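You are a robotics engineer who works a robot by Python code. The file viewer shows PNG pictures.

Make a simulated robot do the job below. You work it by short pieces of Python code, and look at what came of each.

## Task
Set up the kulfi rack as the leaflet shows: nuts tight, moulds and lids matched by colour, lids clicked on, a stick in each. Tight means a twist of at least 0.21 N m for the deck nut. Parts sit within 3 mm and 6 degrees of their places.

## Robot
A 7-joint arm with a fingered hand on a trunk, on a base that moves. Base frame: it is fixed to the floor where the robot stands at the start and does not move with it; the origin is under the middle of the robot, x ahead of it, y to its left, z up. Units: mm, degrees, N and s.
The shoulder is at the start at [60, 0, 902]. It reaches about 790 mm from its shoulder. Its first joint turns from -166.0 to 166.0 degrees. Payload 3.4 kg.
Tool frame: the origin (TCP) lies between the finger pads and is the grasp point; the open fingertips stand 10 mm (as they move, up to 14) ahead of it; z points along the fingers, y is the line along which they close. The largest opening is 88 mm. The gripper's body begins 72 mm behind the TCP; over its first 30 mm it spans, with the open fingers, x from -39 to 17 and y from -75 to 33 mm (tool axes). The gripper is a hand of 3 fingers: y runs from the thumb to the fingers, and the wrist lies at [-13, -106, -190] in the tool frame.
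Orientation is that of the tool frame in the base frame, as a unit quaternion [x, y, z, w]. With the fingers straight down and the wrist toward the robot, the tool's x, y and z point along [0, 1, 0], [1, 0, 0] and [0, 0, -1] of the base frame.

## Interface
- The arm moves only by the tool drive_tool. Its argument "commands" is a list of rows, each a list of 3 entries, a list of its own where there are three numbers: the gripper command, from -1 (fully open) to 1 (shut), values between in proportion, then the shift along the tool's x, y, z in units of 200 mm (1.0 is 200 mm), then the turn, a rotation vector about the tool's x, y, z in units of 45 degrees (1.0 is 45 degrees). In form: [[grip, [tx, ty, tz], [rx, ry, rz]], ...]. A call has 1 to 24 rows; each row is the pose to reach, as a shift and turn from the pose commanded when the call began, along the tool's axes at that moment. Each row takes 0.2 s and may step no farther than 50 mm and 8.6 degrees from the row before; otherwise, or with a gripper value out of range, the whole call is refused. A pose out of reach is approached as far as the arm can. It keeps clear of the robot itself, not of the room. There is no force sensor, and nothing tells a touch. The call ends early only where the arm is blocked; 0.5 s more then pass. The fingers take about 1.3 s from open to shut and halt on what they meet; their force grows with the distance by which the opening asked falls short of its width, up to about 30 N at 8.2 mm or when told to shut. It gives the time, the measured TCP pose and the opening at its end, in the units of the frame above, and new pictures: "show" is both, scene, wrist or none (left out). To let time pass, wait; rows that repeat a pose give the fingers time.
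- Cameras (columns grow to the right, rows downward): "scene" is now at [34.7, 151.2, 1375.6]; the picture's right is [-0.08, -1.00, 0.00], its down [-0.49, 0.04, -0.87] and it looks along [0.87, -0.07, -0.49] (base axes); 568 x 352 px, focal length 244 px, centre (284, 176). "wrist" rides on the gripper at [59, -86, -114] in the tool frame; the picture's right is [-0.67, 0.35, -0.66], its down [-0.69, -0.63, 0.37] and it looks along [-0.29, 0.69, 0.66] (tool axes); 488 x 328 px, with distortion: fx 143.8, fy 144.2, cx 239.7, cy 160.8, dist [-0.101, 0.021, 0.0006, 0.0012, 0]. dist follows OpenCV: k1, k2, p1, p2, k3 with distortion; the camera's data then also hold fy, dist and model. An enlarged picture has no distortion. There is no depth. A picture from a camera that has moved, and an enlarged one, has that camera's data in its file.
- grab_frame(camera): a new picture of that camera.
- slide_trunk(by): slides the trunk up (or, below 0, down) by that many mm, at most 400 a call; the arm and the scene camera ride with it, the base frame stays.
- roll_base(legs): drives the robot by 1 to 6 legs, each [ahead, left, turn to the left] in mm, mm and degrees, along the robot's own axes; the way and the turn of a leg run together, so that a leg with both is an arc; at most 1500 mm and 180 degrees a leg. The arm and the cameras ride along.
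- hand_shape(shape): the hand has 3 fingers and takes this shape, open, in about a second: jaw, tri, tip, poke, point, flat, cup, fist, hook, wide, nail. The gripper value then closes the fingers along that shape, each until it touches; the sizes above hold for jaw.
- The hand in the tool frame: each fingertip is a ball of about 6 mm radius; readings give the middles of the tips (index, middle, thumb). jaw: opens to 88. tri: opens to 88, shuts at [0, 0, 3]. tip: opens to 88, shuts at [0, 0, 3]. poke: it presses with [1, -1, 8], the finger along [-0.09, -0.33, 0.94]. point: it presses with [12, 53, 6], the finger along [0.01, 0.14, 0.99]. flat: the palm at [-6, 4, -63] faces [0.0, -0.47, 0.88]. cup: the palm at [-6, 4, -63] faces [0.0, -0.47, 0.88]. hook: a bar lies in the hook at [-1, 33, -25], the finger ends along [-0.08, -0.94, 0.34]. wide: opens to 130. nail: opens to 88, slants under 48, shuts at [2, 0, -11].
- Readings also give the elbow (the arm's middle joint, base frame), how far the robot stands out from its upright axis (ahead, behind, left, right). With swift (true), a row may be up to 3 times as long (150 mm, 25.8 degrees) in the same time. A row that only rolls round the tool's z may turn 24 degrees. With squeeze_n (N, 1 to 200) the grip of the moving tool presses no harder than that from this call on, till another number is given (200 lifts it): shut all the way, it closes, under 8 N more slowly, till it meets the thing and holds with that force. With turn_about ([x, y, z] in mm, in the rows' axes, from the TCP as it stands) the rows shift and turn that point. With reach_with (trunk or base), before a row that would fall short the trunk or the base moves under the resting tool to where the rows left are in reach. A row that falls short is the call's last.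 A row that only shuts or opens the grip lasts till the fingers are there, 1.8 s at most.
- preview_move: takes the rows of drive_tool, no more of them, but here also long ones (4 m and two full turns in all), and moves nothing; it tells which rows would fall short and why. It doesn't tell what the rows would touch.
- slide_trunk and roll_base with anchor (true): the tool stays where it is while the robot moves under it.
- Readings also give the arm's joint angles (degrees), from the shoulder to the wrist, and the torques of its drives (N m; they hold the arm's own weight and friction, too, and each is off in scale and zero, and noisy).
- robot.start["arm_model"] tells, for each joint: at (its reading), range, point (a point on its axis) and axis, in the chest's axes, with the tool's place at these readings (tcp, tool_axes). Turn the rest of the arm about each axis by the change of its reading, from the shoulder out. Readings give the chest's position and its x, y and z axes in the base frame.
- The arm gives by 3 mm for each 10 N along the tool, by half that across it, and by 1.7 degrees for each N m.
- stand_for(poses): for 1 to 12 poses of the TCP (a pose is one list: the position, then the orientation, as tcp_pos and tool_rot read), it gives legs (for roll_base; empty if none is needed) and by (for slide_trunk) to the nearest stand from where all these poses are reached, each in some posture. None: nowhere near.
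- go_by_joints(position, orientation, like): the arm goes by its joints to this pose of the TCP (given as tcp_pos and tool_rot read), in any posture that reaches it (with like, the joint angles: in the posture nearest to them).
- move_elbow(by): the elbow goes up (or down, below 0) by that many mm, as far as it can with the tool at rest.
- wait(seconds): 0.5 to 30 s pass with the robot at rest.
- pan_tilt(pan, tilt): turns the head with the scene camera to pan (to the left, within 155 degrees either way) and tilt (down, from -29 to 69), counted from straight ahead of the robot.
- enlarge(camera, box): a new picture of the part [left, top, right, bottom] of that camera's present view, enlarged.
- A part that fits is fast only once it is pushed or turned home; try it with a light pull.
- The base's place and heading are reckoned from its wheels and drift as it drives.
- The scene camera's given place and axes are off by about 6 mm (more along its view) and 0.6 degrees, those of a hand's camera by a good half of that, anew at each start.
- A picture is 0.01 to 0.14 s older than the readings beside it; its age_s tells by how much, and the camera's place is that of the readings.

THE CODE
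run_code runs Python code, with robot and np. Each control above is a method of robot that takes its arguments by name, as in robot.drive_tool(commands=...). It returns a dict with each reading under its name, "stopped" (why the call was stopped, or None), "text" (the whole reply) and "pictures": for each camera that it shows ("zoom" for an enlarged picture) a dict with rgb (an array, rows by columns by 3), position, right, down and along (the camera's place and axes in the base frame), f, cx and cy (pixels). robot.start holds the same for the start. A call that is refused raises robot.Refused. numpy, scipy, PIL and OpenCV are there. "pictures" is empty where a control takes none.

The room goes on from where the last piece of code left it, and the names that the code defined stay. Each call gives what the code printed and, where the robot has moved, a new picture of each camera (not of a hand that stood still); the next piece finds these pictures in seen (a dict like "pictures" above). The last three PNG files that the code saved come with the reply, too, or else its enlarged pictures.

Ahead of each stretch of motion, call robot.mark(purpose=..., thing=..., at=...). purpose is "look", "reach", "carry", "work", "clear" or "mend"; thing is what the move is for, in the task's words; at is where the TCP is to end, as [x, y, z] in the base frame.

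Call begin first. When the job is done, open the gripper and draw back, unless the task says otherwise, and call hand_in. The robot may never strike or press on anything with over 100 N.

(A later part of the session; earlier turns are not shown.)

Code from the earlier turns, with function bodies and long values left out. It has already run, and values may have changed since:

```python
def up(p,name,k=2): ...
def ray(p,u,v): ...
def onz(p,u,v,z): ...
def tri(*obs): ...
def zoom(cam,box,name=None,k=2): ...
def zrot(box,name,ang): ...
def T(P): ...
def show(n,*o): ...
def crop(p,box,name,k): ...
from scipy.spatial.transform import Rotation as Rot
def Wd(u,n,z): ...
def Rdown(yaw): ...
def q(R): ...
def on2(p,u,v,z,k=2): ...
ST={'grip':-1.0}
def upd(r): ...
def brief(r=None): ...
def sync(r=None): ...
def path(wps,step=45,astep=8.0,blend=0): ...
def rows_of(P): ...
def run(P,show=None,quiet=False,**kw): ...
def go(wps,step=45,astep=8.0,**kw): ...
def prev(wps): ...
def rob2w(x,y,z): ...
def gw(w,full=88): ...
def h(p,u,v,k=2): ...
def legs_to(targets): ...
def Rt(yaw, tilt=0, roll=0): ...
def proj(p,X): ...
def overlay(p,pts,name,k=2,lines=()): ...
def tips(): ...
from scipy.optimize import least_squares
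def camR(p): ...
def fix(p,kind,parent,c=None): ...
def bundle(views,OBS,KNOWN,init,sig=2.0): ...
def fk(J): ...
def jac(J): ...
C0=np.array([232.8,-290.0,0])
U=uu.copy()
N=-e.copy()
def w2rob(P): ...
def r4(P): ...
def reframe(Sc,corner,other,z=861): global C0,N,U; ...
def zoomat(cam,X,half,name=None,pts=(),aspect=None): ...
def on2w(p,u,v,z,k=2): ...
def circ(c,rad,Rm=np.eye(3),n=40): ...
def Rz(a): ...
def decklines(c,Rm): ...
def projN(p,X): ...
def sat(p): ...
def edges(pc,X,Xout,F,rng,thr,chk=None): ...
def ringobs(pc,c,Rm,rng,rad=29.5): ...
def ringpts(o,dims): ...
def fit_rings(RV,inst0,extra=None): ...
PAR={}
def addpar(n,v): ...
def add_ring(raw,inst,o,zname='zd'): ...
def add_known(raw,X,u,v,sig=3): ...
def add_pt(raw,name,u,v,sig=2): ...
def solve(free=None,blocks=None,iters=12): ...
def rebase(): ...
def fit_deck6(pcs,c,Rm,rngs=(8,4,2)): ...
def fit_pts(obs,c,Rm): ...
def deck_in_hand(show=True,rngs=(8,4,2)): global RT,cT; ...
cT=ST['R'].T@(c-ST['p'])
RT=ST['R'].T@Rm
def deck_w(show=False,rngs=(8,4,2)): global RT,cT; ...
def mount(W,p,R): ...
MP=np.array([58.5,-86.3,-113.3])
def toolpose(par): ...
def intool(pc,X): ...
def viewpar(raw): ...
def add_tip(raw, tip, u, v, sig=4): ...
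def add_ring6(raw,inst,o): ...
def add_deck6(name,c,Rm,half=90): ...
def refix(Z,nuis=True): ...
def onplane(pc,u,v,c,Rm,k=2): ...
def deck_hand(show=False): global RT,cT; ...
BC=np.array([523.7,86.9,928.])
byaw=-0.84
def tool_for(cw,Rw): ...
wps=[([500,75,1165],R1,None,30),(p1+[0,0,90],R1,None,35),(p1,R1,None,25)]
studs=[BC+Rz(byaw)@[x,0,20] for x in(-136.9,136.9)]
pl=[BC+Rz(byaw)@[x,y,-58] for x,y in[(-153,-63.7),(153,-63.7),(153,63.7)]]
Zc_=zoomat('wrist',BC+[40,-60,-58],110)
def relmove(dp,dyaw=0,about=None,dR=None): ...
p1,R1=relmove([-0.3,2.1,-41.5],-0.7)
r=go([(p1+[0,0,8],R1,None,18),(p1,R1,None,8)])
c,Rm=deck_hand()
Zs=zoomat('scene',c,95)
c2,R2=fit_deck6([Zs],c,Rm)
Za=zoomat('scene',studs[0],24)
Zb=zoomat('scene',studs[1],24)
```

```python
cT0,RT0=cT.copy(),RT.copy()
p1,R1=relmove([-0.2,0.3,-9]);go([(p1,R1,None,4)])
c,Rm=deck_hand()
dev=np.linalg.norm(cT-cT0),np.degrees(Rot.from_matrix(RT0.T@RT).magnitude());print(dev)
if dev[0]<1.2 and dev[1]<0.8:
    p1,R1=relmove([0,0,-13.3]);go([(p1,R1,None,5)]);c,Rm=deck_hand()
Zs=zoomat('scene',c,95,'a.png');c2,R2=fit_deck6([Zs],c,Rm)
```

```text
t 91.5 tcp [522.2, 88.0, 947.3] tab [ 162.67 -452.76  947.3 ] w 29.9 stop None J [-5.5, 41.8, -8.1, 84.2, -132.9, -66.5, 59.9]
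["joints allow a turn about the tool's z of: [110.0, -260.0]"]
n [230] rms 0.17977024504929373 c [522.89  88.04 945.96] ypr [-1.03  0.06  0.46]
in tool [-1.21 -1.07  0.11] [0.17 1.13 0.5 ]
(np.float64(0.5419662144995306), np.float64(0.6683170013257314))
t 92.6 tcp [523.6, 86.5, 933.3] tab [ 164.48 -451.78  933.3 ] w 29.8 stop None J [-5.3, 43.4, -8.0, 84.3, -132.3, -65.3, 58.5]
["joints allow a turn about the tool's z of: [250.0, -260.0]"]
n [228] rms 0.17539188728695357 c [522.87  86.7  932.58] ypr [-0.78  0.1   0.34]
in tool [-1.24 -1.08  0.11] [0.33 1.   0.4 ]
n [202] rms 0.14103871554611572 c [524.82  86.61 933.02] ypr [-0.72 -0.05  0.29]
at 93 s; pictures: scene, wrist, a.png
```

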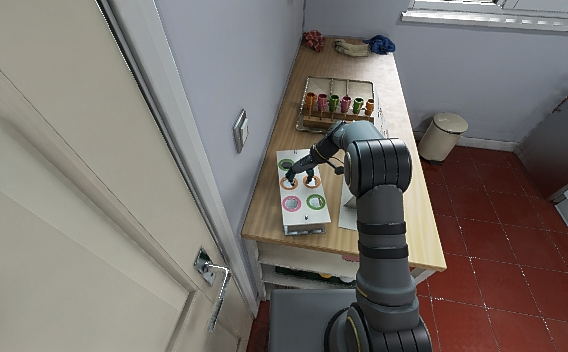

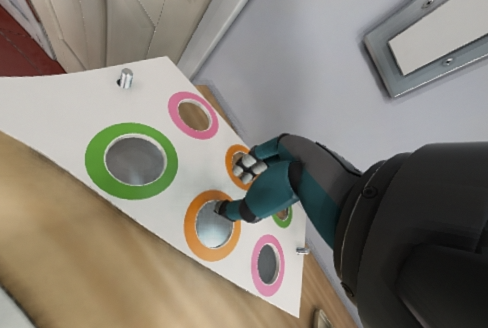

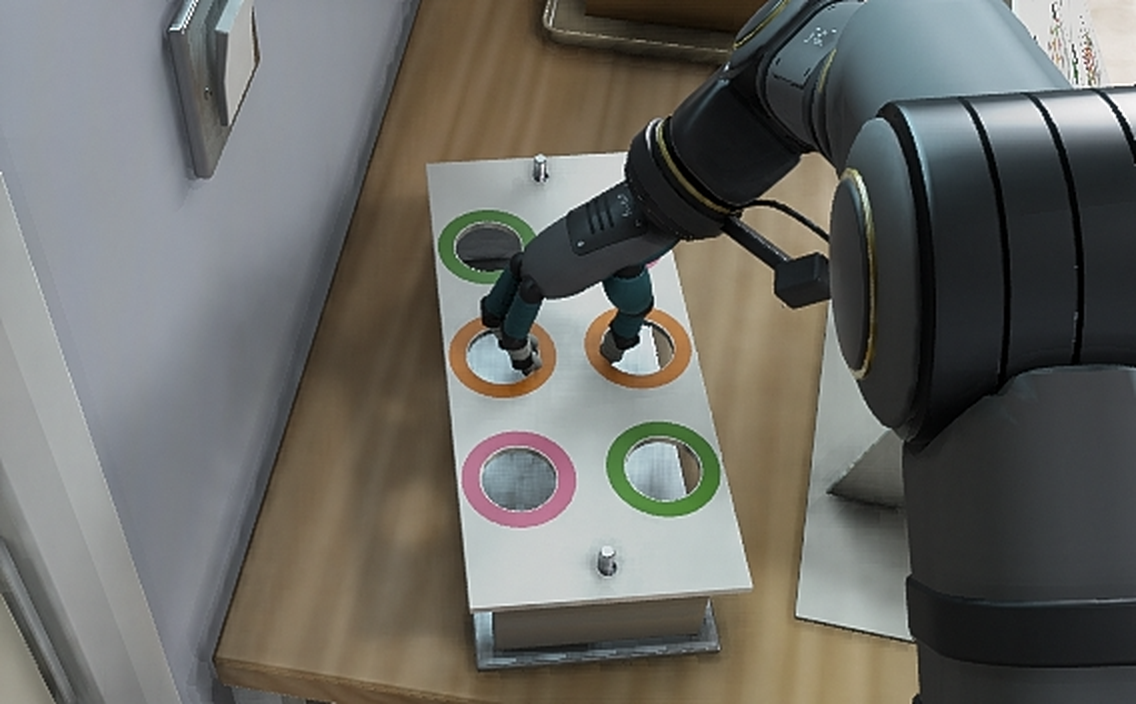

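```python
robot.mark(purpose='clear',thing='deck',at=[440,40,1190])
p1,R1=relmove([0,0,-1.0]);go([(p1,R1,None),(p1,R1,gw(45)),(p1,R1,gw(52))])
p0=ST['cp'].copy()
wps=[(p0+[0,0,35],None,None,20),(p0+[-25,0,110],Rdown(50)),(p0+[-60,-10,200],Rdown(15)),([440,30,1190],Rdown(0))]
prev(wps)
def ik(p,R,J0,swivel=None,iters=60):
    J=np.array(J0,float)
    for i in range(iters):
        pf,Rf,ax,pt=fk(J);e=np.r_[(p-pf)/1000,Rot.from_matrix(R@Rf.T).as_rotvec()*.2];Jm=jac(J)*np.array([1,1,1,.2,.2,.2])[:,None]
        dq=Jm.T@np.linalg.solve(Jm@Jm.T+1e-5*np.eye(6),e);J+=np.degrees(dq)*min(1,.3/(np.abs(dq).max()+1e-9))
    return J,np.linalg.norm(e[:3])*1000
def w2c(p,R):
    r=ST['r'];A=np.array(r['chest axes']).T;return A.T@(np.array(p)-r['chest position']),A.T@R
J=ST['r']['joint angles']
for p,R,g in path(wps,60,15):
    J,e=ik(*w2c(p,R),J);print(J.round(),round(e,1))
```

```text
t 94.2 tcp [522.1, 88.1, 933.6] tab [ 162.55 -452.82  933.6 ] w 52.4 stop None J [-5.3, 43.5, -7.9, 84.3, -132.2, -65.2, 58.5]
["joints allow a turn about the tool's z of: [250.0, -260.0]"]
every row is in reach
fingertips at the last pose, as now bent (base frame): [[472.0, 33.0, 1186.0], [471.0, 19.0, 1186.0], [408.0, 28.0, 1187.0]]
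[  -6.   41.   -8.   85. -133.  -66.   60.] 0.0
[  -6.   39.   -9.   84. -133.  -68.   62.] 0.0
[  -8.   31.  -10.   94. -130.  -61.   70.] 0.0
[ -11.   22.  -13.  101. -129.  -54.   81.] 0.0
[ -14.   14.  -15.  108. -131.  -46.   94.] 0.0
[ -19.    5.  -17.  113. -139.  -41.  112.] 0.0
[ -22.   -3.  -17.  115. -153.  -37.  135.] 0.0
[ -21.   -9.  -12.  116. -171.  -37.  162.] 0.0
[ -18.  -14.  -11.  115. -178.  -41.  172.] 0.0
[ -14.  -17.   -9.  113. -183.  -47.  180.] 0.0
at 94 s; pictures: scene, wrist
```

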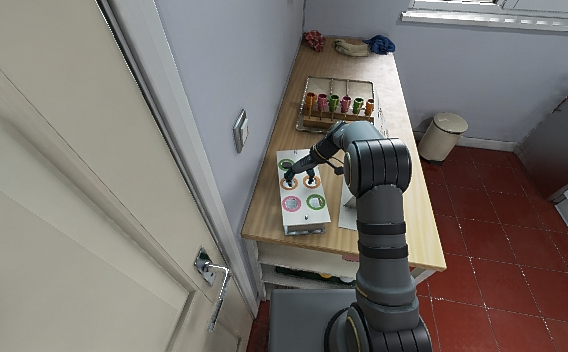

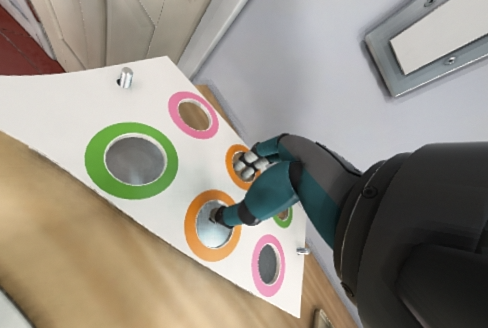

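```python
wps=[(p0+[0,0,35],None,None,20),(p0+[-15,-5,150],Rdown(84)),([445,20,1175],Rdown(75))]
r=go(wps)
c=BC+[0,0,5];Zs=zoomat('scene',c,85,'a.png');c2,R2=fit_deck6([Zs],c,Rz(byaw))
S11=robot.grab_frame(camera='scene')['pictures']['scene'];S11c=fix(S11,'scene',S11)
# table frame from the rack's known place
def set_frame_from(Pw,Pt,hU):
    global C0,U,N
    a=np.radians(hU);U=np.array([np.cos(a),np.sin(a),0]);N=np.array([U[1],-U[0],0]);C0=np.array([Pw[0],Pw[1],0])-Pt[0]*U-Pt[1]*N
    print('robot',T(np.r_[ST['r']['robot x, y, heading'][:2],0]),ST['r']['robot x, y, heading'][2]-hU)
a=onz(S11c,242,234,864);b=onz(S11c,301,40,864);hU=np.degrees(np.arctan2(*(b-a)[1::-1]));print(hU);up(S11,'b.png')
```

```text
t 97.2 tcp [445.4, 17.0, 1175.6] tab [ 112.56 -360.95 1175.6 ] w 52.8 stop None J [-1.8, 9.3, -15.9, 88.4, -140.6, -87.0, 81.5]
["joints allow a turn about the tool's z of: [70.0, -50.0]"]
n [279] rms 0.1286832652591274 c [523.98  86.57 933.54] ypr [-0.78 -0.07  0.03]
-15.472295015561219
at 97 s; pictures: scene, wrist, a.png, b.png
```

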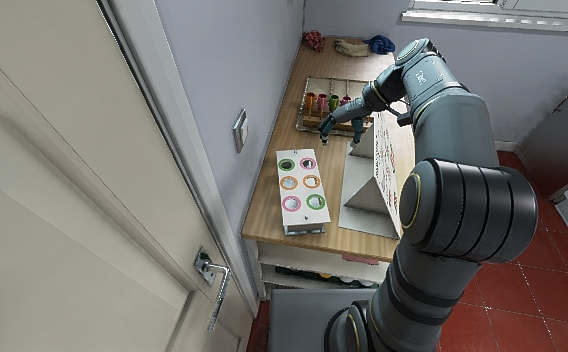

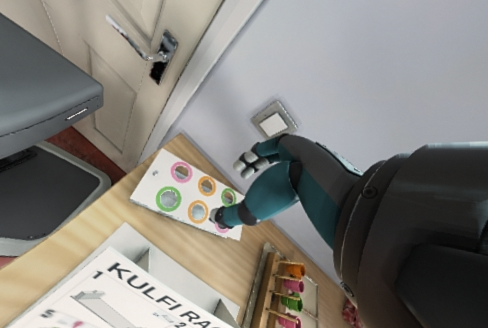

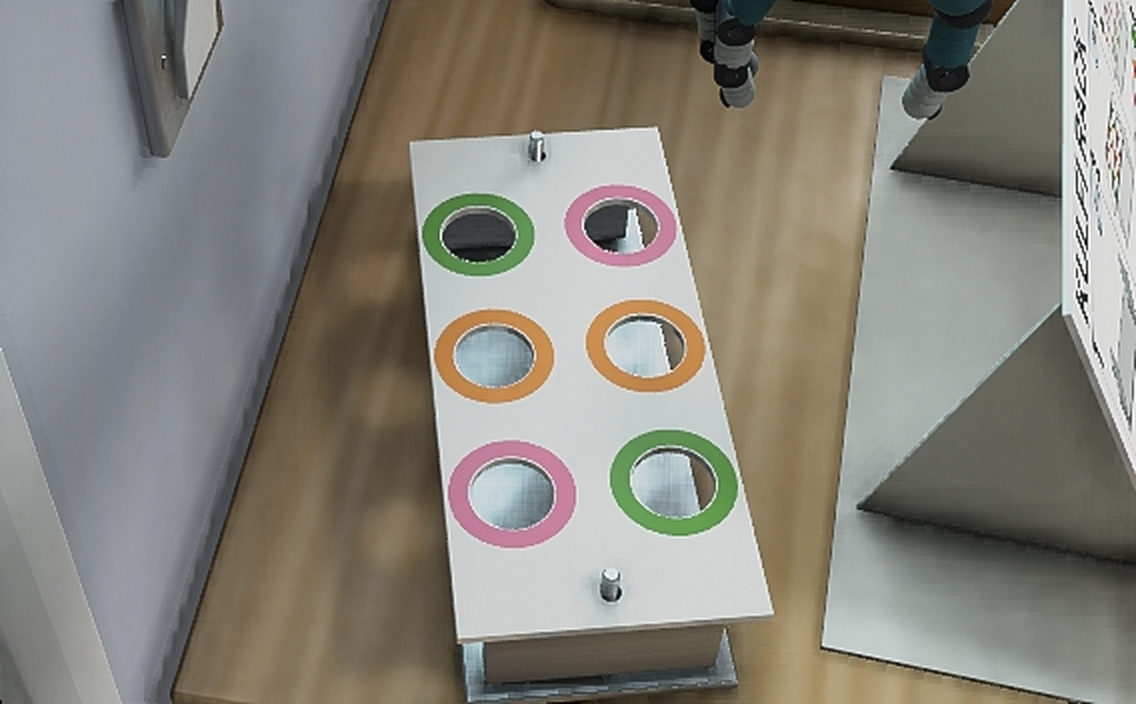

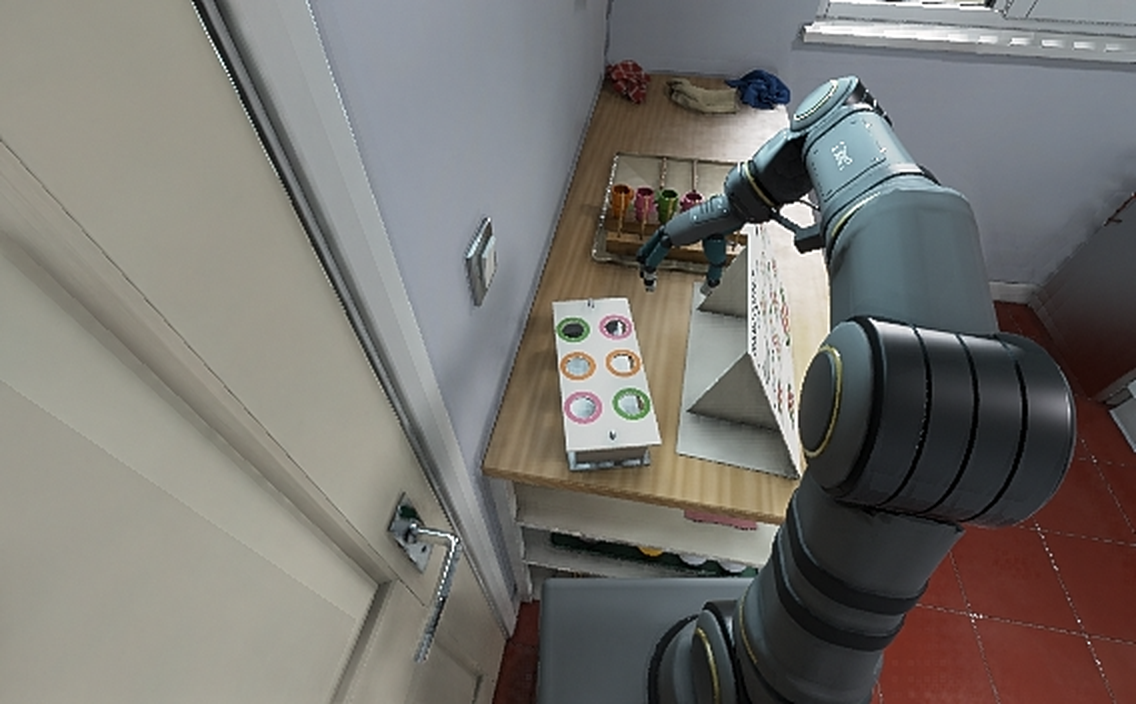

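```python
add_deck6('dk11',c2,R2,85)
rms,sd=solve();print(rms,PAR['wrist'],PAR['scene'],PAR['dk11'],PAR['zd'])
set_frame_from(a,(0,-605),-15.9)
L=legs_to([(-400,400,23),(700,315,74.1)]);print(L)
robot.mark(purpose='reach',thing='deck nut',at=Wd(603,-232,880).tolist())
r=robot.roll_base(legs=L);sync(r);brief();print(r['robot x, y, heading'],T(np.r_[r['robot x, y, heading'][:2],0]))
S12=r['pictures']['scene'];up(S12,'a.png')
```

```text
n [277] rms 0.1227011027962394 c [524.16  86.62 933.35] ypr [-0.79 -0.05  0.03]
n [222] rms 0.14586645665701548 c [523.81  87.77 931.89] ypr [-0.91 -0.3   0.15]
0.23980501654441175 [ 1.66 -1.78  1.07  0.05  0.4  -0.49] [-0.25  4.27 -8.61 -0.15  0.29 -0.07] [523.68  86.86 932.87  -0.81  -0.04   0.04] [883.33]
robot [-304.76 -262.16    0.  ] 10.4
[[-366.5, -567.9, 28.5], [569.8, -988.2, 51.1]]
t 106.4 tcp [895.4, -364.7, 1174.2] tab [ 663.21 -117.51 1174.2 ] w 52.8 stop None J [-1.8, 9.3, -15.9, 88.4, -140.6, -87.0, 81.5]
['cut short: leg 2']
[796.0, -799.6, 73.8] [686.75 327.98   0.  ]
at 106 s; pictures: scene, wrist, a.png
```

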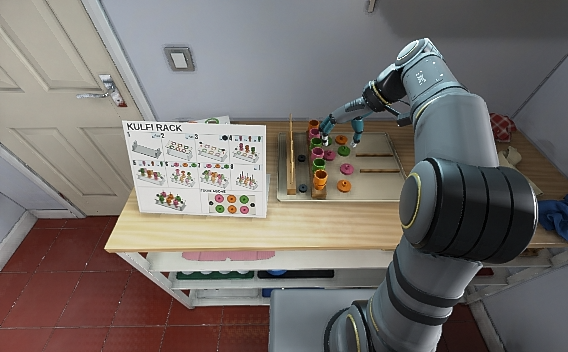

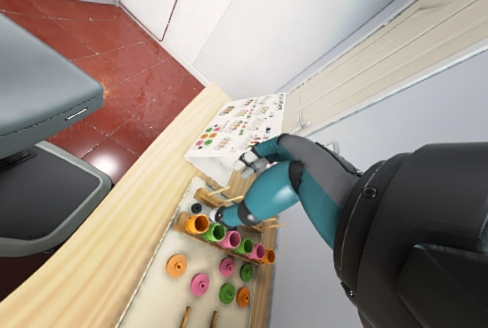

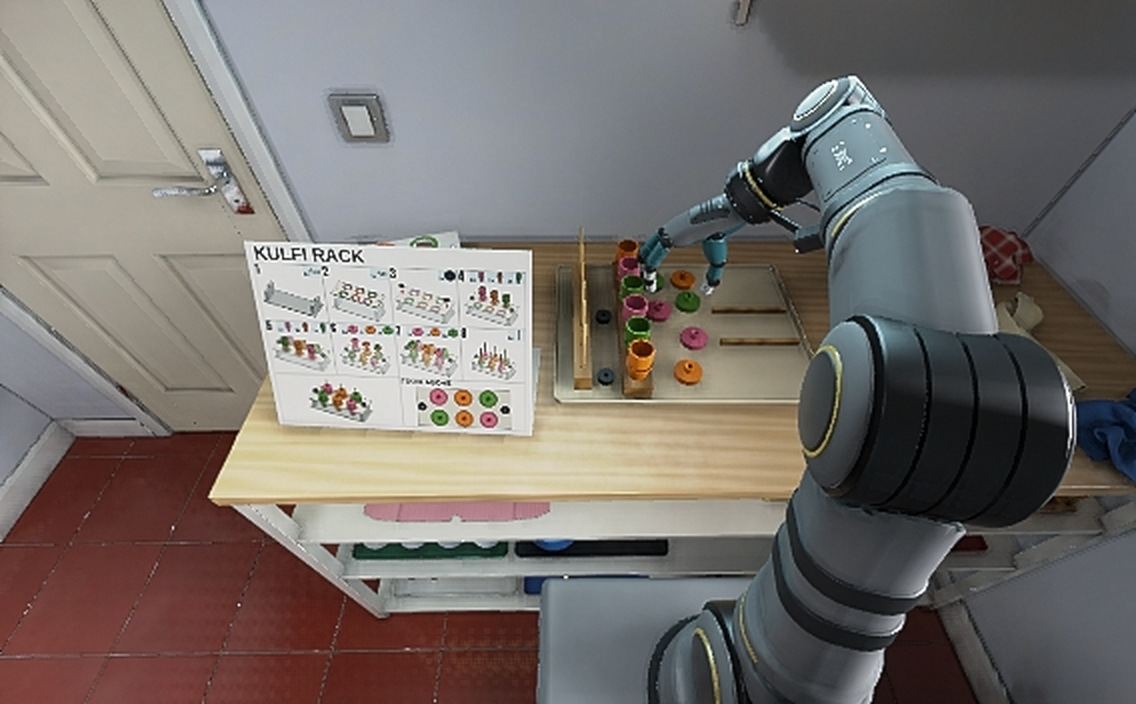

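```python
S12c=fix(S12,'scene',S12)
reframe(S12c,(105,247.5),(390,246.5),864)
Za=zoomat('scene',Wd(610,-290,900),58,'a.png');Zb=zoomat('wrist',Wd(620,-290,900),62,'b.png');Zc_=zoomat('scene',Wd(603,-232,880),24,'c.png')
```

```text
frame [ 222.04 -298.84    0.  ] -16.067469992503494 robot [690.13 322.35   0.  ] 89.86746999250349
at 106 s; pictures: a.png, b.png, c.png
```

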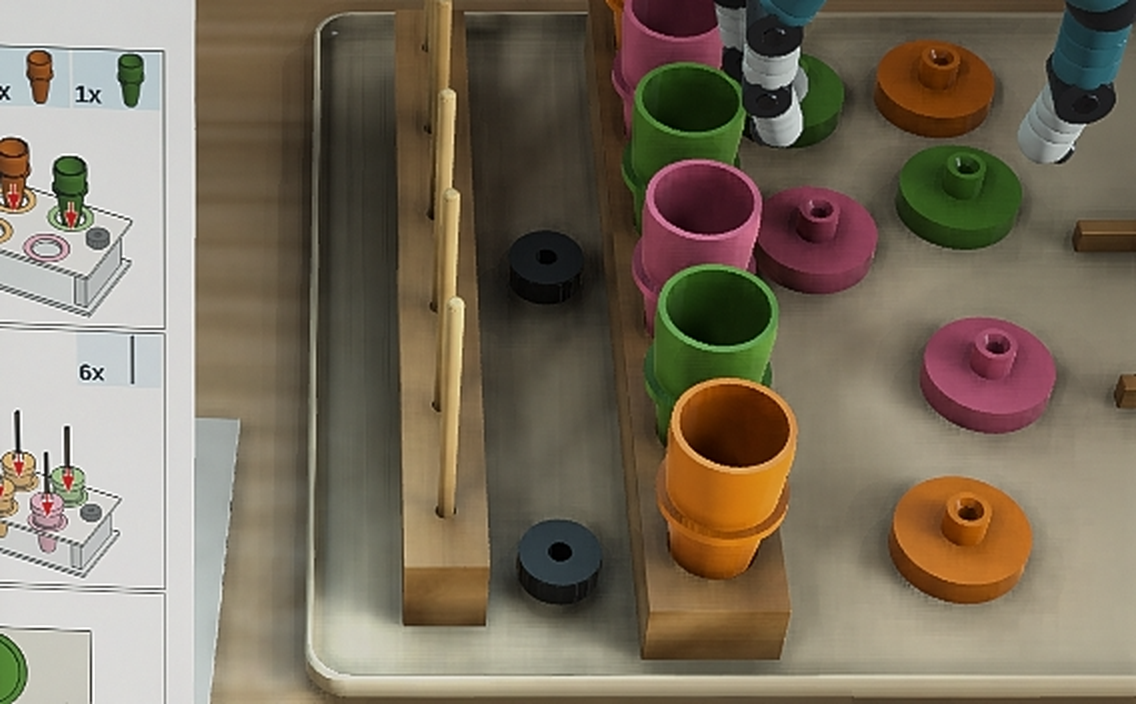

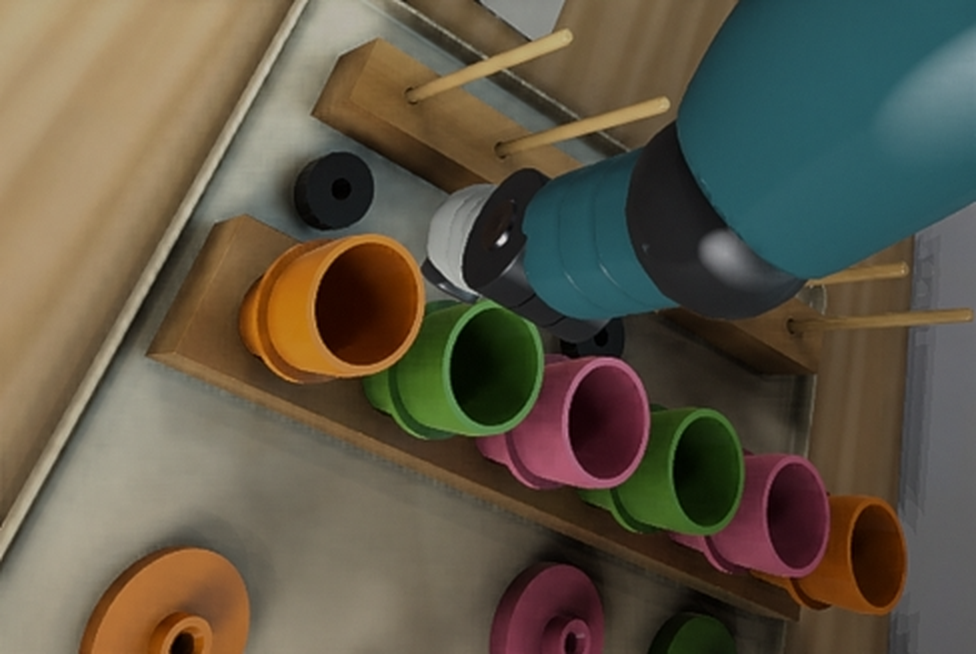

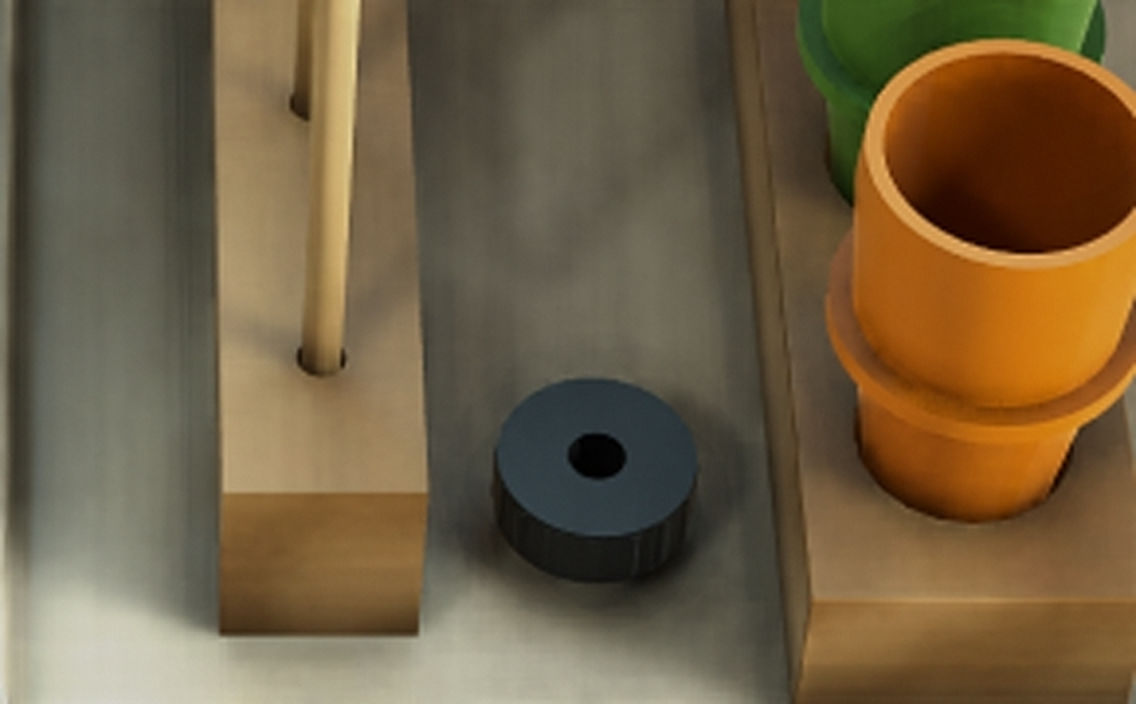

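```python
D={'nut1':[(560,551),(341,188)],'nut2':[(546,257),(600,338)],'st1top':[(456,301),(567,38)],'st1bot':[(446,513),(412,96)],'st2top':[(451,192),(665,105)],'st2bot':[(440,405),(502,150)],
'm1':[(735,424),(369,300)],'m2':[(718,307),(497,367)],'m3':[(703,198),(606,422)],'m4':[(689,99),(709,471)],'sbFR':[(489,568),(341,55)],'sbFRb':[(486,625),(312,113)],'sbFL':[(404,568),(379,37)],
'mbFL':[(648,611),(246,214)],'mbFLb':[(642,659),(216,224)],'mbFR':[(792,611),(166,352)],'mbFRb':[(780,659),(146,355)],'lid1':[(969,511),(184,641)]}
Q={k:show(k,h(Za,*v[0]),h(Zb,*v[1])) for k,v in D.items()}
n1=on2w(Zc_,597,456,Q['nut1'][2]);print(n1,np.linalg.norm(on2w(Zc_,497,456,n1[2])-on2w(Zc_,698,456,n1[2])),np.linalg.norm(on2w(Zc_,568,456,n1[2])-on2w(Zc_,627,456,n1[2])))
overlay(Zc_,[],'c.png',lines=[circ(n1,15),circ(n1-[0,0,12],15)])
```

```text
nut1 [ 860.77 -265.22  885.53] tab [ 604.47 -209.09  885.53] [0.1, 0.1]
nut2 [ 905.09 -122.36  882.76] tab [ 607.52 -358.63  882.76] [0.2, 0.2]
st1top [ 822.85 -248.49 1009.99] tab [ 563.4  -214.66 1009.99] [0.2, 0.2]
st1bot [ 822.35 -248.88  901.98] tab [ 563.03 -214.16  901.98] [0.7, 0.7]
st2top [ 836.48 -200.33 1009.75] tab [ 563.17 -264.71 1009.75] [0.2, 0.2]
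st2bot [ 835.72 -199.86  901.29] tab [ 562.31 -264.96  901.29] [0.4, 0.4]
m1 [ 909.69 -285.31  962.75] tab [ 657.04 -203.32  962.75] [0.4, 0.4]
m2 [ 925.62 -231.1   959.4 ] tab [ 657.35 -259.82  959.4 ] [0.5, 0.5]
m3 [ 940.45 -179.94  959.47] tab [ 657.44 -313.08  959.47] [0.1, 0.1]
m4 [ 955.37 -127.29  959.18] tab [ 657.2  -367.81  959.18] [0.8, 0.8]
sbFR [ 822.05 -295.33  928.64] tab [ 575.6  -169.43  928.64] [0.4, 0.4]
sbFRb [ 829.44 -277.14  868.99] tab [ 577.66 -188.96  868.99] [0.6, 0.6]
sbFL [ 801.07 -268.22  901.89] tab [ 547.93 -189.68  901.89] [0.4, 0.4]
mbFL [ 878.13 -305.56  895.83] tab [ 632.32 -175.13  895.83] [0.1, 0.1]
mbFLb [ 878.58 -305.61  866.97] tab [ 632.77 -175.2   866.97] [0.3, 0.3]
mbFR [ 925.04 -322.45  898.98] tab [ 682.07 -171.88  898.98] [0.9, 0.9]
mbFRb [ 925.43 -319.62  867.49] tab [ 681.67 -174.7   867.49] [0.3, 0.3]
lid1 [1005.6  -294.28  892.91] tab [ 751.69 -221.25  892.91] [0.2, 0.2]
[ 860.91 -265.88  885.53] 29.983104781850024 8.80101073813068
at 106 s; pictures: c.png
```

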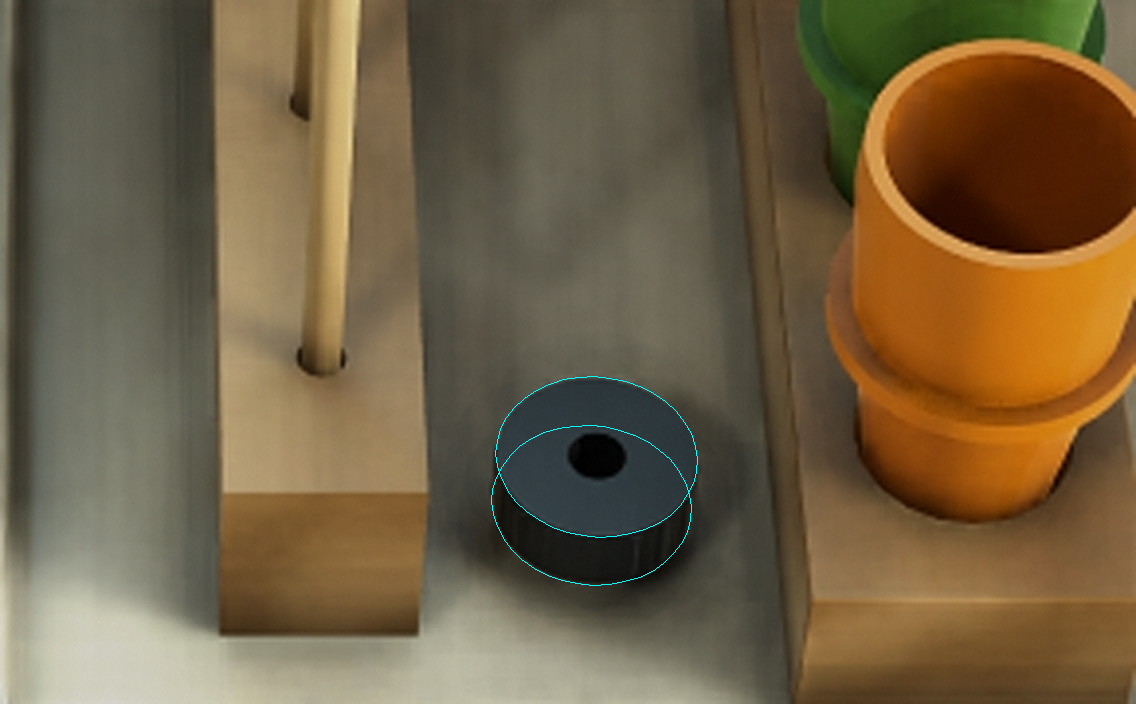

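```python
hF=np.degrees(np.arctan2(U[1],U[0]))+90
def c2w(p):
    r=ST['r'];A=np.array(r['chest axes']).T;return A@p+np.array(r['chest position'])
def c2wR(R): return np.array(ST['r']['chest axes']).T@R
NUT=np.array([860.8,-265.5,885.0])
pre=NUT+N*40+U*10+[0,0,165];Rn=Rdown(hF)
def simj(J0,J1,n=8):
    for t in np.linspace(0,1,n+1):
        J=np.array(J0)*(1-t)+np.array(J1)*t;p,R,ax,pt=fk(J);print(round(t,2),'tcp',T(c2w(p)).round(),'cam',T(c2w(p+R@MP)).round(),'wr',T(c2w(pt[5])).round(),'el',T(c2w(pt[3])).round())
for like in ([-10,20,0,90,0,30,0],[-30,20,-25,90,-30,30,20]):
    J1,e=ik(*w2c(pre,Rn),like);print(J1.round(),e)
    J2,e=ik(*w2c(NUT,Rn),J1);print(J2.round(),e)
J1,e=ik(*w2c(pre,Rn),[-10,20,0,90,0,30,0]);simj(ST['r']['joint angles'],J1)
```

```text
[-20.   3.  -8. 119. -17.  22.  25.] 2.0346847496847936e-13
[-30.  35. -20. 114. -28.  -4.  45.] 1.1368683772161603e-13
[-32.   3. -21. 119. -15.  22.  23.] 2.1504925414350218e-13
[-27.  35. -18. 114.  -9.  -3.  25.] 2.0097183471152322e-13
0.0 tcp [ 668. -124. 1175.] cam [ 743.  -52. 1288.] wr [ 774. -119. 1365.] el [ 698.  184. 1371.]
0.12 tcp [ 618. -176. 1190.] cam [ 705.  -74. 1266.] wr [ 755. -119. 1349.] el [ 695.  187. 1372.]
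0.25 tcp [ 587. -220. 1212.] cam [ 668.  -96. 1253.] wr [ 735. -116. 1333.] el [ 692.  191. 1373.]
0.38 tcp [ 580. -257. 1227.] cam [ 637. -115. 1245.] wr [ 716. -112. 1317.] el [ 689.  194. 1374.]
0.5 tcp [ 590. -280. 1226.] cam [ 615. -129. 1237.] wr [ 697. -106. 1301.] el [ 687.  198. 1375.]
0.62 tcp [ 608. -287. 1202.] cam [ 599. -134. 1224.] wr [ 678.  -98. 1285.] el [ 684.  201. 1375.]
0.75 tcp [ 624. -271. 1158.] cam [ 587. -129. 1205.] wr [ 660.  -88. 1270.] el [ 683.  205. 1376.]
0.88 tcp [ 628. -232. 1103.] cam [ 573. -112. 1183.] wr [ 643.  -76. 1255.] el [ 681.  209. 1377.]
1.0 tcp [ 615. -169. 1050.] cam [ 556.  -83. 1163.] wr [ 627.  -63. 1240.] el [ 680.  213. 1378.]
at 106 s; pictures: none, as the robot has not moved
```

```python
SH=np.array([60.5,-0.7,0.3])
def swivel(J):
    p,R,ax,pt=fk(J);w=pt[5]-SH;w/=np.linalg.norm(w);e=pt[3]-SH;e-=w*(e@w);upv=np.array([0,0,1.])-w*w[2];upv/=np.linalg.norm(upv);lf=np.cross(upv,w)
    return np.degrees(np.arctan2(e@lf,e@upv))   # >0: elbow to the left
def iks(p,R,J0,sw):
    def res(J):
        pf,Rf,_,_=fk(J);return np.r_[p-pf,Rot.from_matrix(R@Rf.T).as_rotvec()*300,(swivel(J)-sw)*1.0]
    s=least_squares(res,np.array(J0,float),method='lm');return s.x,np.linalg.norm(s.fun)
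print(swivel(ST['r']['joint angles']))
for sw in (-15,-30,-45,-60):
    Ja,e=iks(*w2c(pre,Rn),[-20,20,-30,110,-40,30,30],sw);Jb,e2=iks(*w2c(NUT,Rn),Ja,sw);print(sw,Ja.round(),Jb.round(),round(e,2),round(e2,2),T(c2w(fk(Jb)[3][3])).round())
```

```text
2.9433082080588466
-15 [ 64.  14.  81. 119. -48.  29.  49.] [  11.   37.   25.  114. -108.   19.  108.] 0.0 0.0 [ 712.   80. 1310.]
-30 [ 67.  28.  90. 119. -67.  39.  60.] [  28.   44.   45.  114. -109.   29.   98.] 0.0 0.0 [ 763.   72. 1289.]
-45 [-114.  -42.  -85.  120.  -80.   50.   65.] [-141.  -55. -121.  114. -113.   40.   91.] 0.0 0.0 [ 808.   67. 1254.]
-60 [ 64.  55.  99. 120. -90.  62.  67.] [  46.   67.   69.  114. -118.   51.   84.] 0.0 0.0 [ 843.   66. 1210.]
at 106 s; pictures: none, as the robot has not moved
```

```python
robot.mark(purpose='reach',thing='deck nut',at=(NUT-[0,0,2.3]).tolist())
r=robot.go_by_joints(position=pre.tolist(),orientation=q(Rn),like=[-22,3,-10,119,-17,22,25]);sync(r);brief();print(r['elbow'])
prev([(NUT+[0,0,60],Rn),(NUT+[0,0,-2],Rn)])
```

```text
t 110.0 tcp [859.1, -307.4, 1054.9] tab [ 614.54 -168.09 1054.9 ] w 53.0 stop None J [-15.9, 2.6, -5.1, 119.0, -16.2, 22.5, 23.8]
[817.7, -694.6, 1378.4]
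every row is in reach
fingertips at the last pose, as now bent (base frame): [[865.0, -233.0, 878.0], [878.0, -237.0, 878.0], [852.0, -296.0, 879.0]]
at 110 s; pictures: scene, wrist
```

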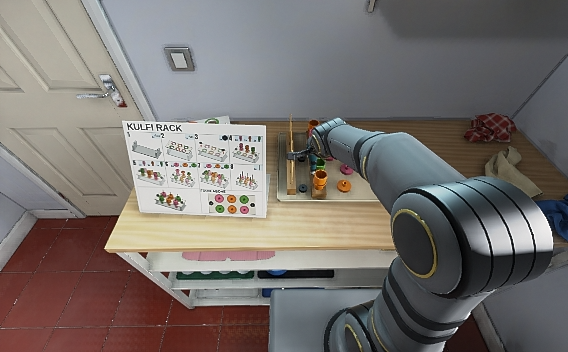

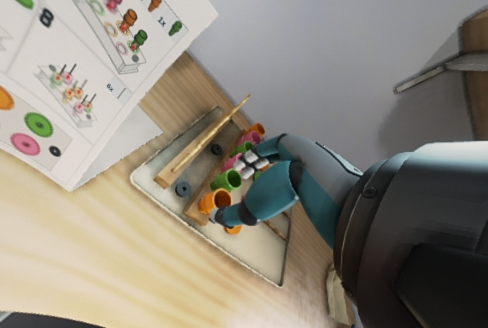

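```python
Zd=zoomat('wrist',NUT,42,'c.png',[NUT])
Gn=NUT+Rn[:,0]*1.0+[0,0,-2.3]
r=go([(Gn+[0,0,110],Rn,gw(42),35),(Gn+[0,0,40],Rn,None,25)]);print(r['fingertips'],r['elbow'])
Ze=zoomat('wrist',NUT,60);overlay(Ze,tips()+[NUT],'a.png',lines=[circ(NUT,15),circ(NUT-[0,0,11],15)])
Zf=zoomat('scene',NUT+[0,0,50],45,'b.png',tips()+[NUT])
```

```text
t 112.5 tcp [860.8, -264.7, 921.2] tab [ 604.36 -209.59  921.2 ] w 42.2 stop None J [-25.3, 28.5, -15.5, 113.9, -17.6, 2.7, 31.1]
["joints allow a turn about the tool's z of: [140.0, -150.0]"]
[[4.8, 27.6, 3.9], [-8.8, 26.9, 2.6], [0.6, -28.2, 2.9]] [799.7, -585.0, 1331.5]
at 113 s; pictures: scene, wrist, c.png, a.png, b.png
```

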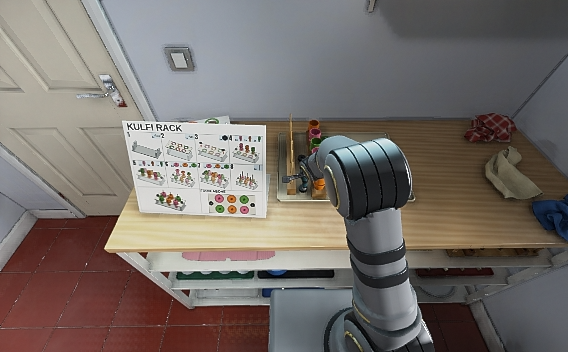

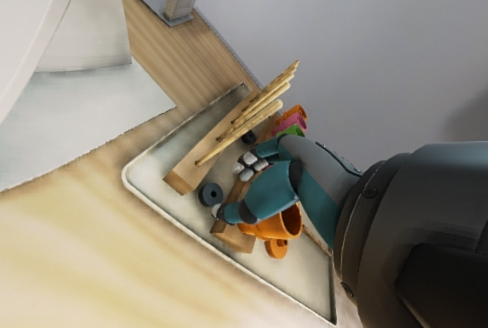

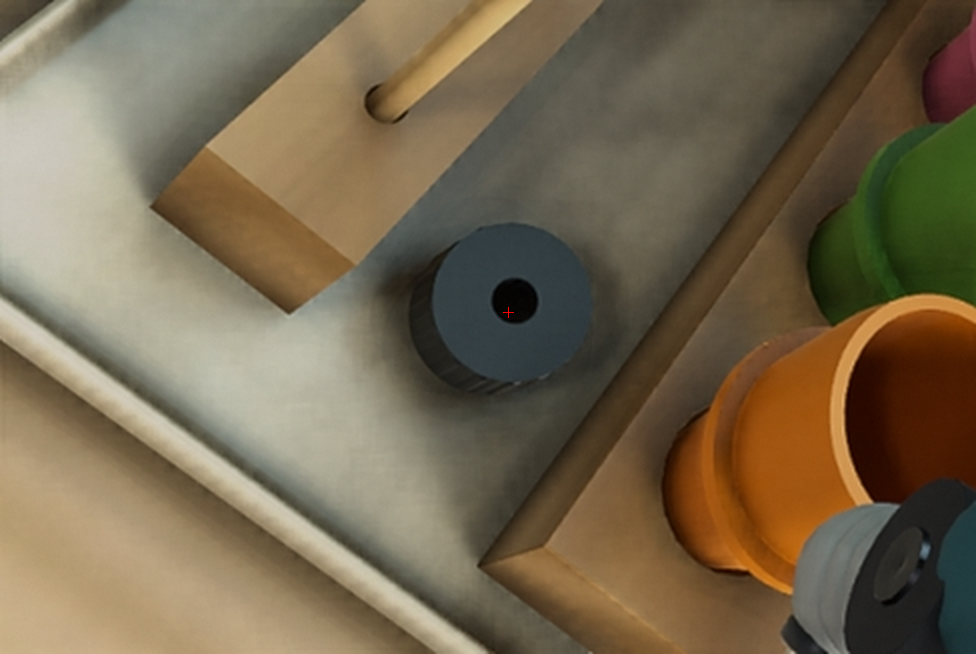

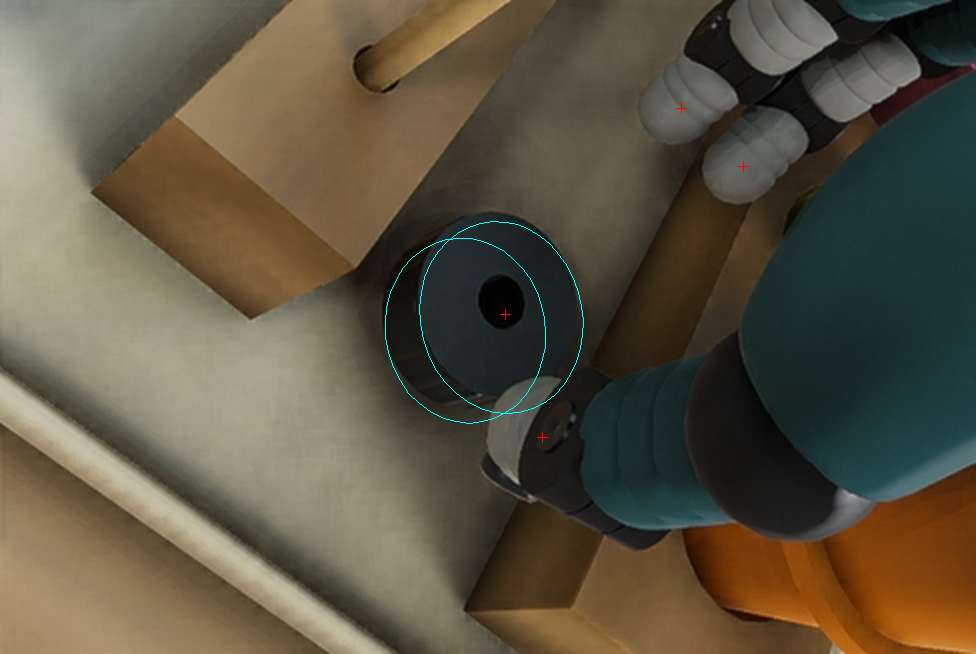

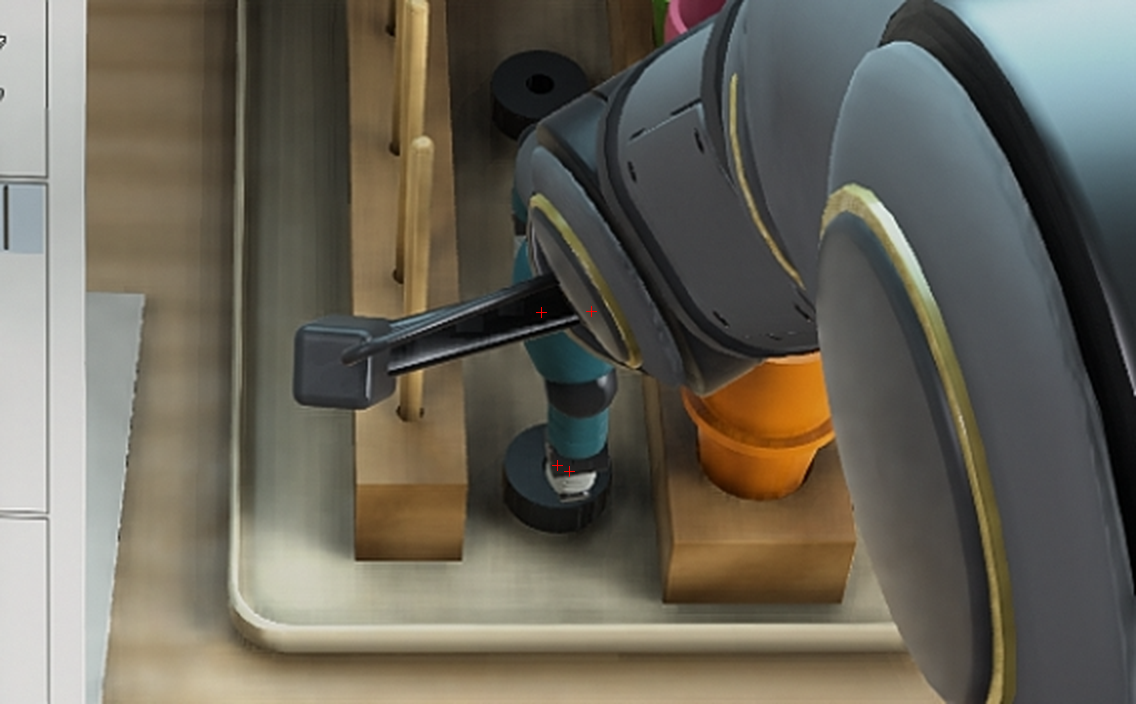

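```python
addpar('nutA',NUT)
for Z,uv in [(Zd,(514,301)),(Ze,(501,301)),(Za,(560,551)),(Zb,(341,188))]: add_pt(Z['raw'],'nutA',*uv,1.5)
for nm,obs in {'q_st1b':[(Za,(446,513)),(Zb,(412,96)),(Zd,(387,103)),(Ze,(377,69))],'q_sbFRb':[(Za,(486,625)),(Zb,(312,113)),(Zd,(290,314)),(Ze,(251,319))],'q_mbFLb':[(Za,(642,659)),(Zb,(216,224)),(Zd,(481,566)),(Ze,(464,608))],'q_mbFL':[(Za,(648,611)),(Zb,(246,214)),(Zd,(548,546)),(Ze,(571,608))]}.items():
    addpar(nm,tri(*[h(Z,*uv) for Z,uv in obs])[0])
    for Z,uv in obs: add_pt(Z['raw'],nm,*uv,2)
add_tip(Ze['raw'],[4.8,27.6,3.9],674,108);add_tip(Ze['raw'],[-8.8,26.9,2.6],739,168)
rms,sd=solve();print(rms,PAR['wrist'],PAR['scene']);print([ (k,PAR[k]) for k in ('nutA','q_sbFRb','q_mbFLb')],sd['nutA'])
def est_tool(W=None):
    W=W or robot.grab_frame(camera='wrist')['pictures']['wrist'];p,R=toolpose(W);return (p+ST['p'])/2,R
print(est_tool()[0],ST['cp'])
NUT=PAR['nutA'].copy();Gn=NUT+Rn[:,0]*1.0+[0,0,-2.6]
off=ST['cp']-est_tool()[0]
r=go([(Gn+off+[0,0,14],Rn,None,20),(Gn+off,Rn,None,8)])
r=go([(None,None,1.0)],squeeze_n=10);print(r['fingertips'])
Ze=zoomat('wrist',NUT,60);overlay(Ze,tips()+[NUT],'a.png',lines=[circ(NUT,15),circ(NUT-[0,0,11],15)])
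```

```text
0.24376987866132913 [ 1.67 -1.79  0.74  0.02  0.4  -0.5 ] [-0.41  4.27 -9.5  -0.14  0.29 -0.06]
[('nutA', array([ 860.87, -263.08,  882.92])), ('q_sbFRb', array([ 829.45, -275.17,  866.59])), ('q_mbFLb', array([ 879.07, -303.79,  864.29]))] [0.73 0.89 1.7 ]
[ 860.68 -264.71  920.67] [ 859.84 -265.22  922.7 ]
t 113.8 tcp [857.3, -262.5, 880.9] tab [ 600.38 -210.74  880.9 ] w 42.2 stop None J [-27.7, 36.0, -17.9, 112.6, -15.8, -3.0, 32.4]
["joints allow a turn about the tool's z of: [140.0, -150.0]"]
t 115.2 tcp [857.4, -262.5, 881.0] tab [ 600.48 -210.77  881.  ] w 20.2 stop None J [-27.7, 36.0, -17.9, 112.6, -15.8, -3.0, 32.4]
["joints allow a turn about the tool's z of: [140.0, -150.0]"]
[[4.5, 15.1, 3.5], [-8.6, 16.9, 3.4], [-0.5, -18.0, 2.9]]
at 115 s; pictures: scene, wrist, a.png
```

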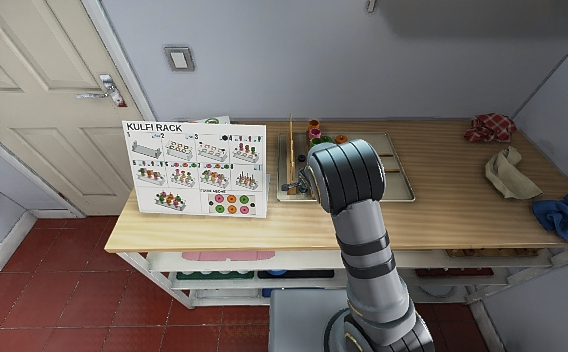

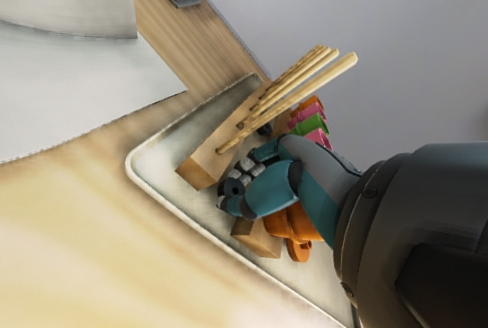

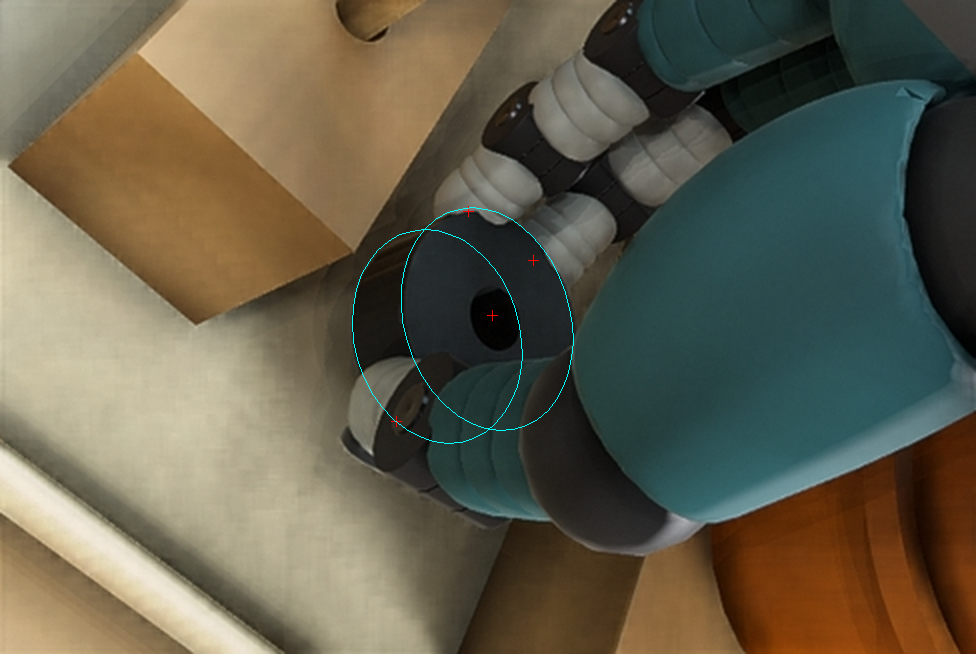

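```python
W=robot.grab_frame(camera='wrist')['pictures']['wrist'];nT=intool(Ze,on2w(Ze,495,319,NUT[2]));print(nT)
tg=rob2w(390,-110,1180)
robot.mark(purpose='carry',thing='deck nut',at=tg.tolist())
p0=ST['cp'].copy()
r=go([(p0+[0,0,20],None,None,10),(p0+[0,0,110]+N*10,None,None,35),(tg,Rdown(hF-12))]);print(r['fingertips'],r['elbow'])
def hand_zoom(name,half=50,lines=(),pts=(),at=(0,0,0)):
    W=robot.grab_frame(camera='wrist')['pictures']['wrist'];p,R=toolpose(W)
    Z=zoomat('wrist',p+R@np.array(at,float),half);overlay(Z,[p+R@np.array(x) for x in pts],name,lines=[[p+R@x for x in l] for l in lines]);return Z
Zh=hand_zoom('a.png',lines=[circ(nT,15),circ(nT,4.4),circ(nT+[0,0,11],15),circ(nT+[0,0,16],9)])
```

```text
[-3.95 -0.35 -1.41]
t 118.9 tcp [1010.8, -453.7, 1179.9] tab [ 800.81  -69.49 1179.9 ] w 20.2 stop None J [-8.1, -24.8, -23.9, 119.0, -9.2, 47.3, -1.3]
["joints allow a turn about the tool's z of: [140.0, -130.0]"]
[[5.9, 14.2, 2.9], [-8.6, 16.9, 3.4], [0.2, -16.7, 2.6]] [814.4, -824.3, 1368.6]
at 119 s; pictures: scene, wrist, a.png
```

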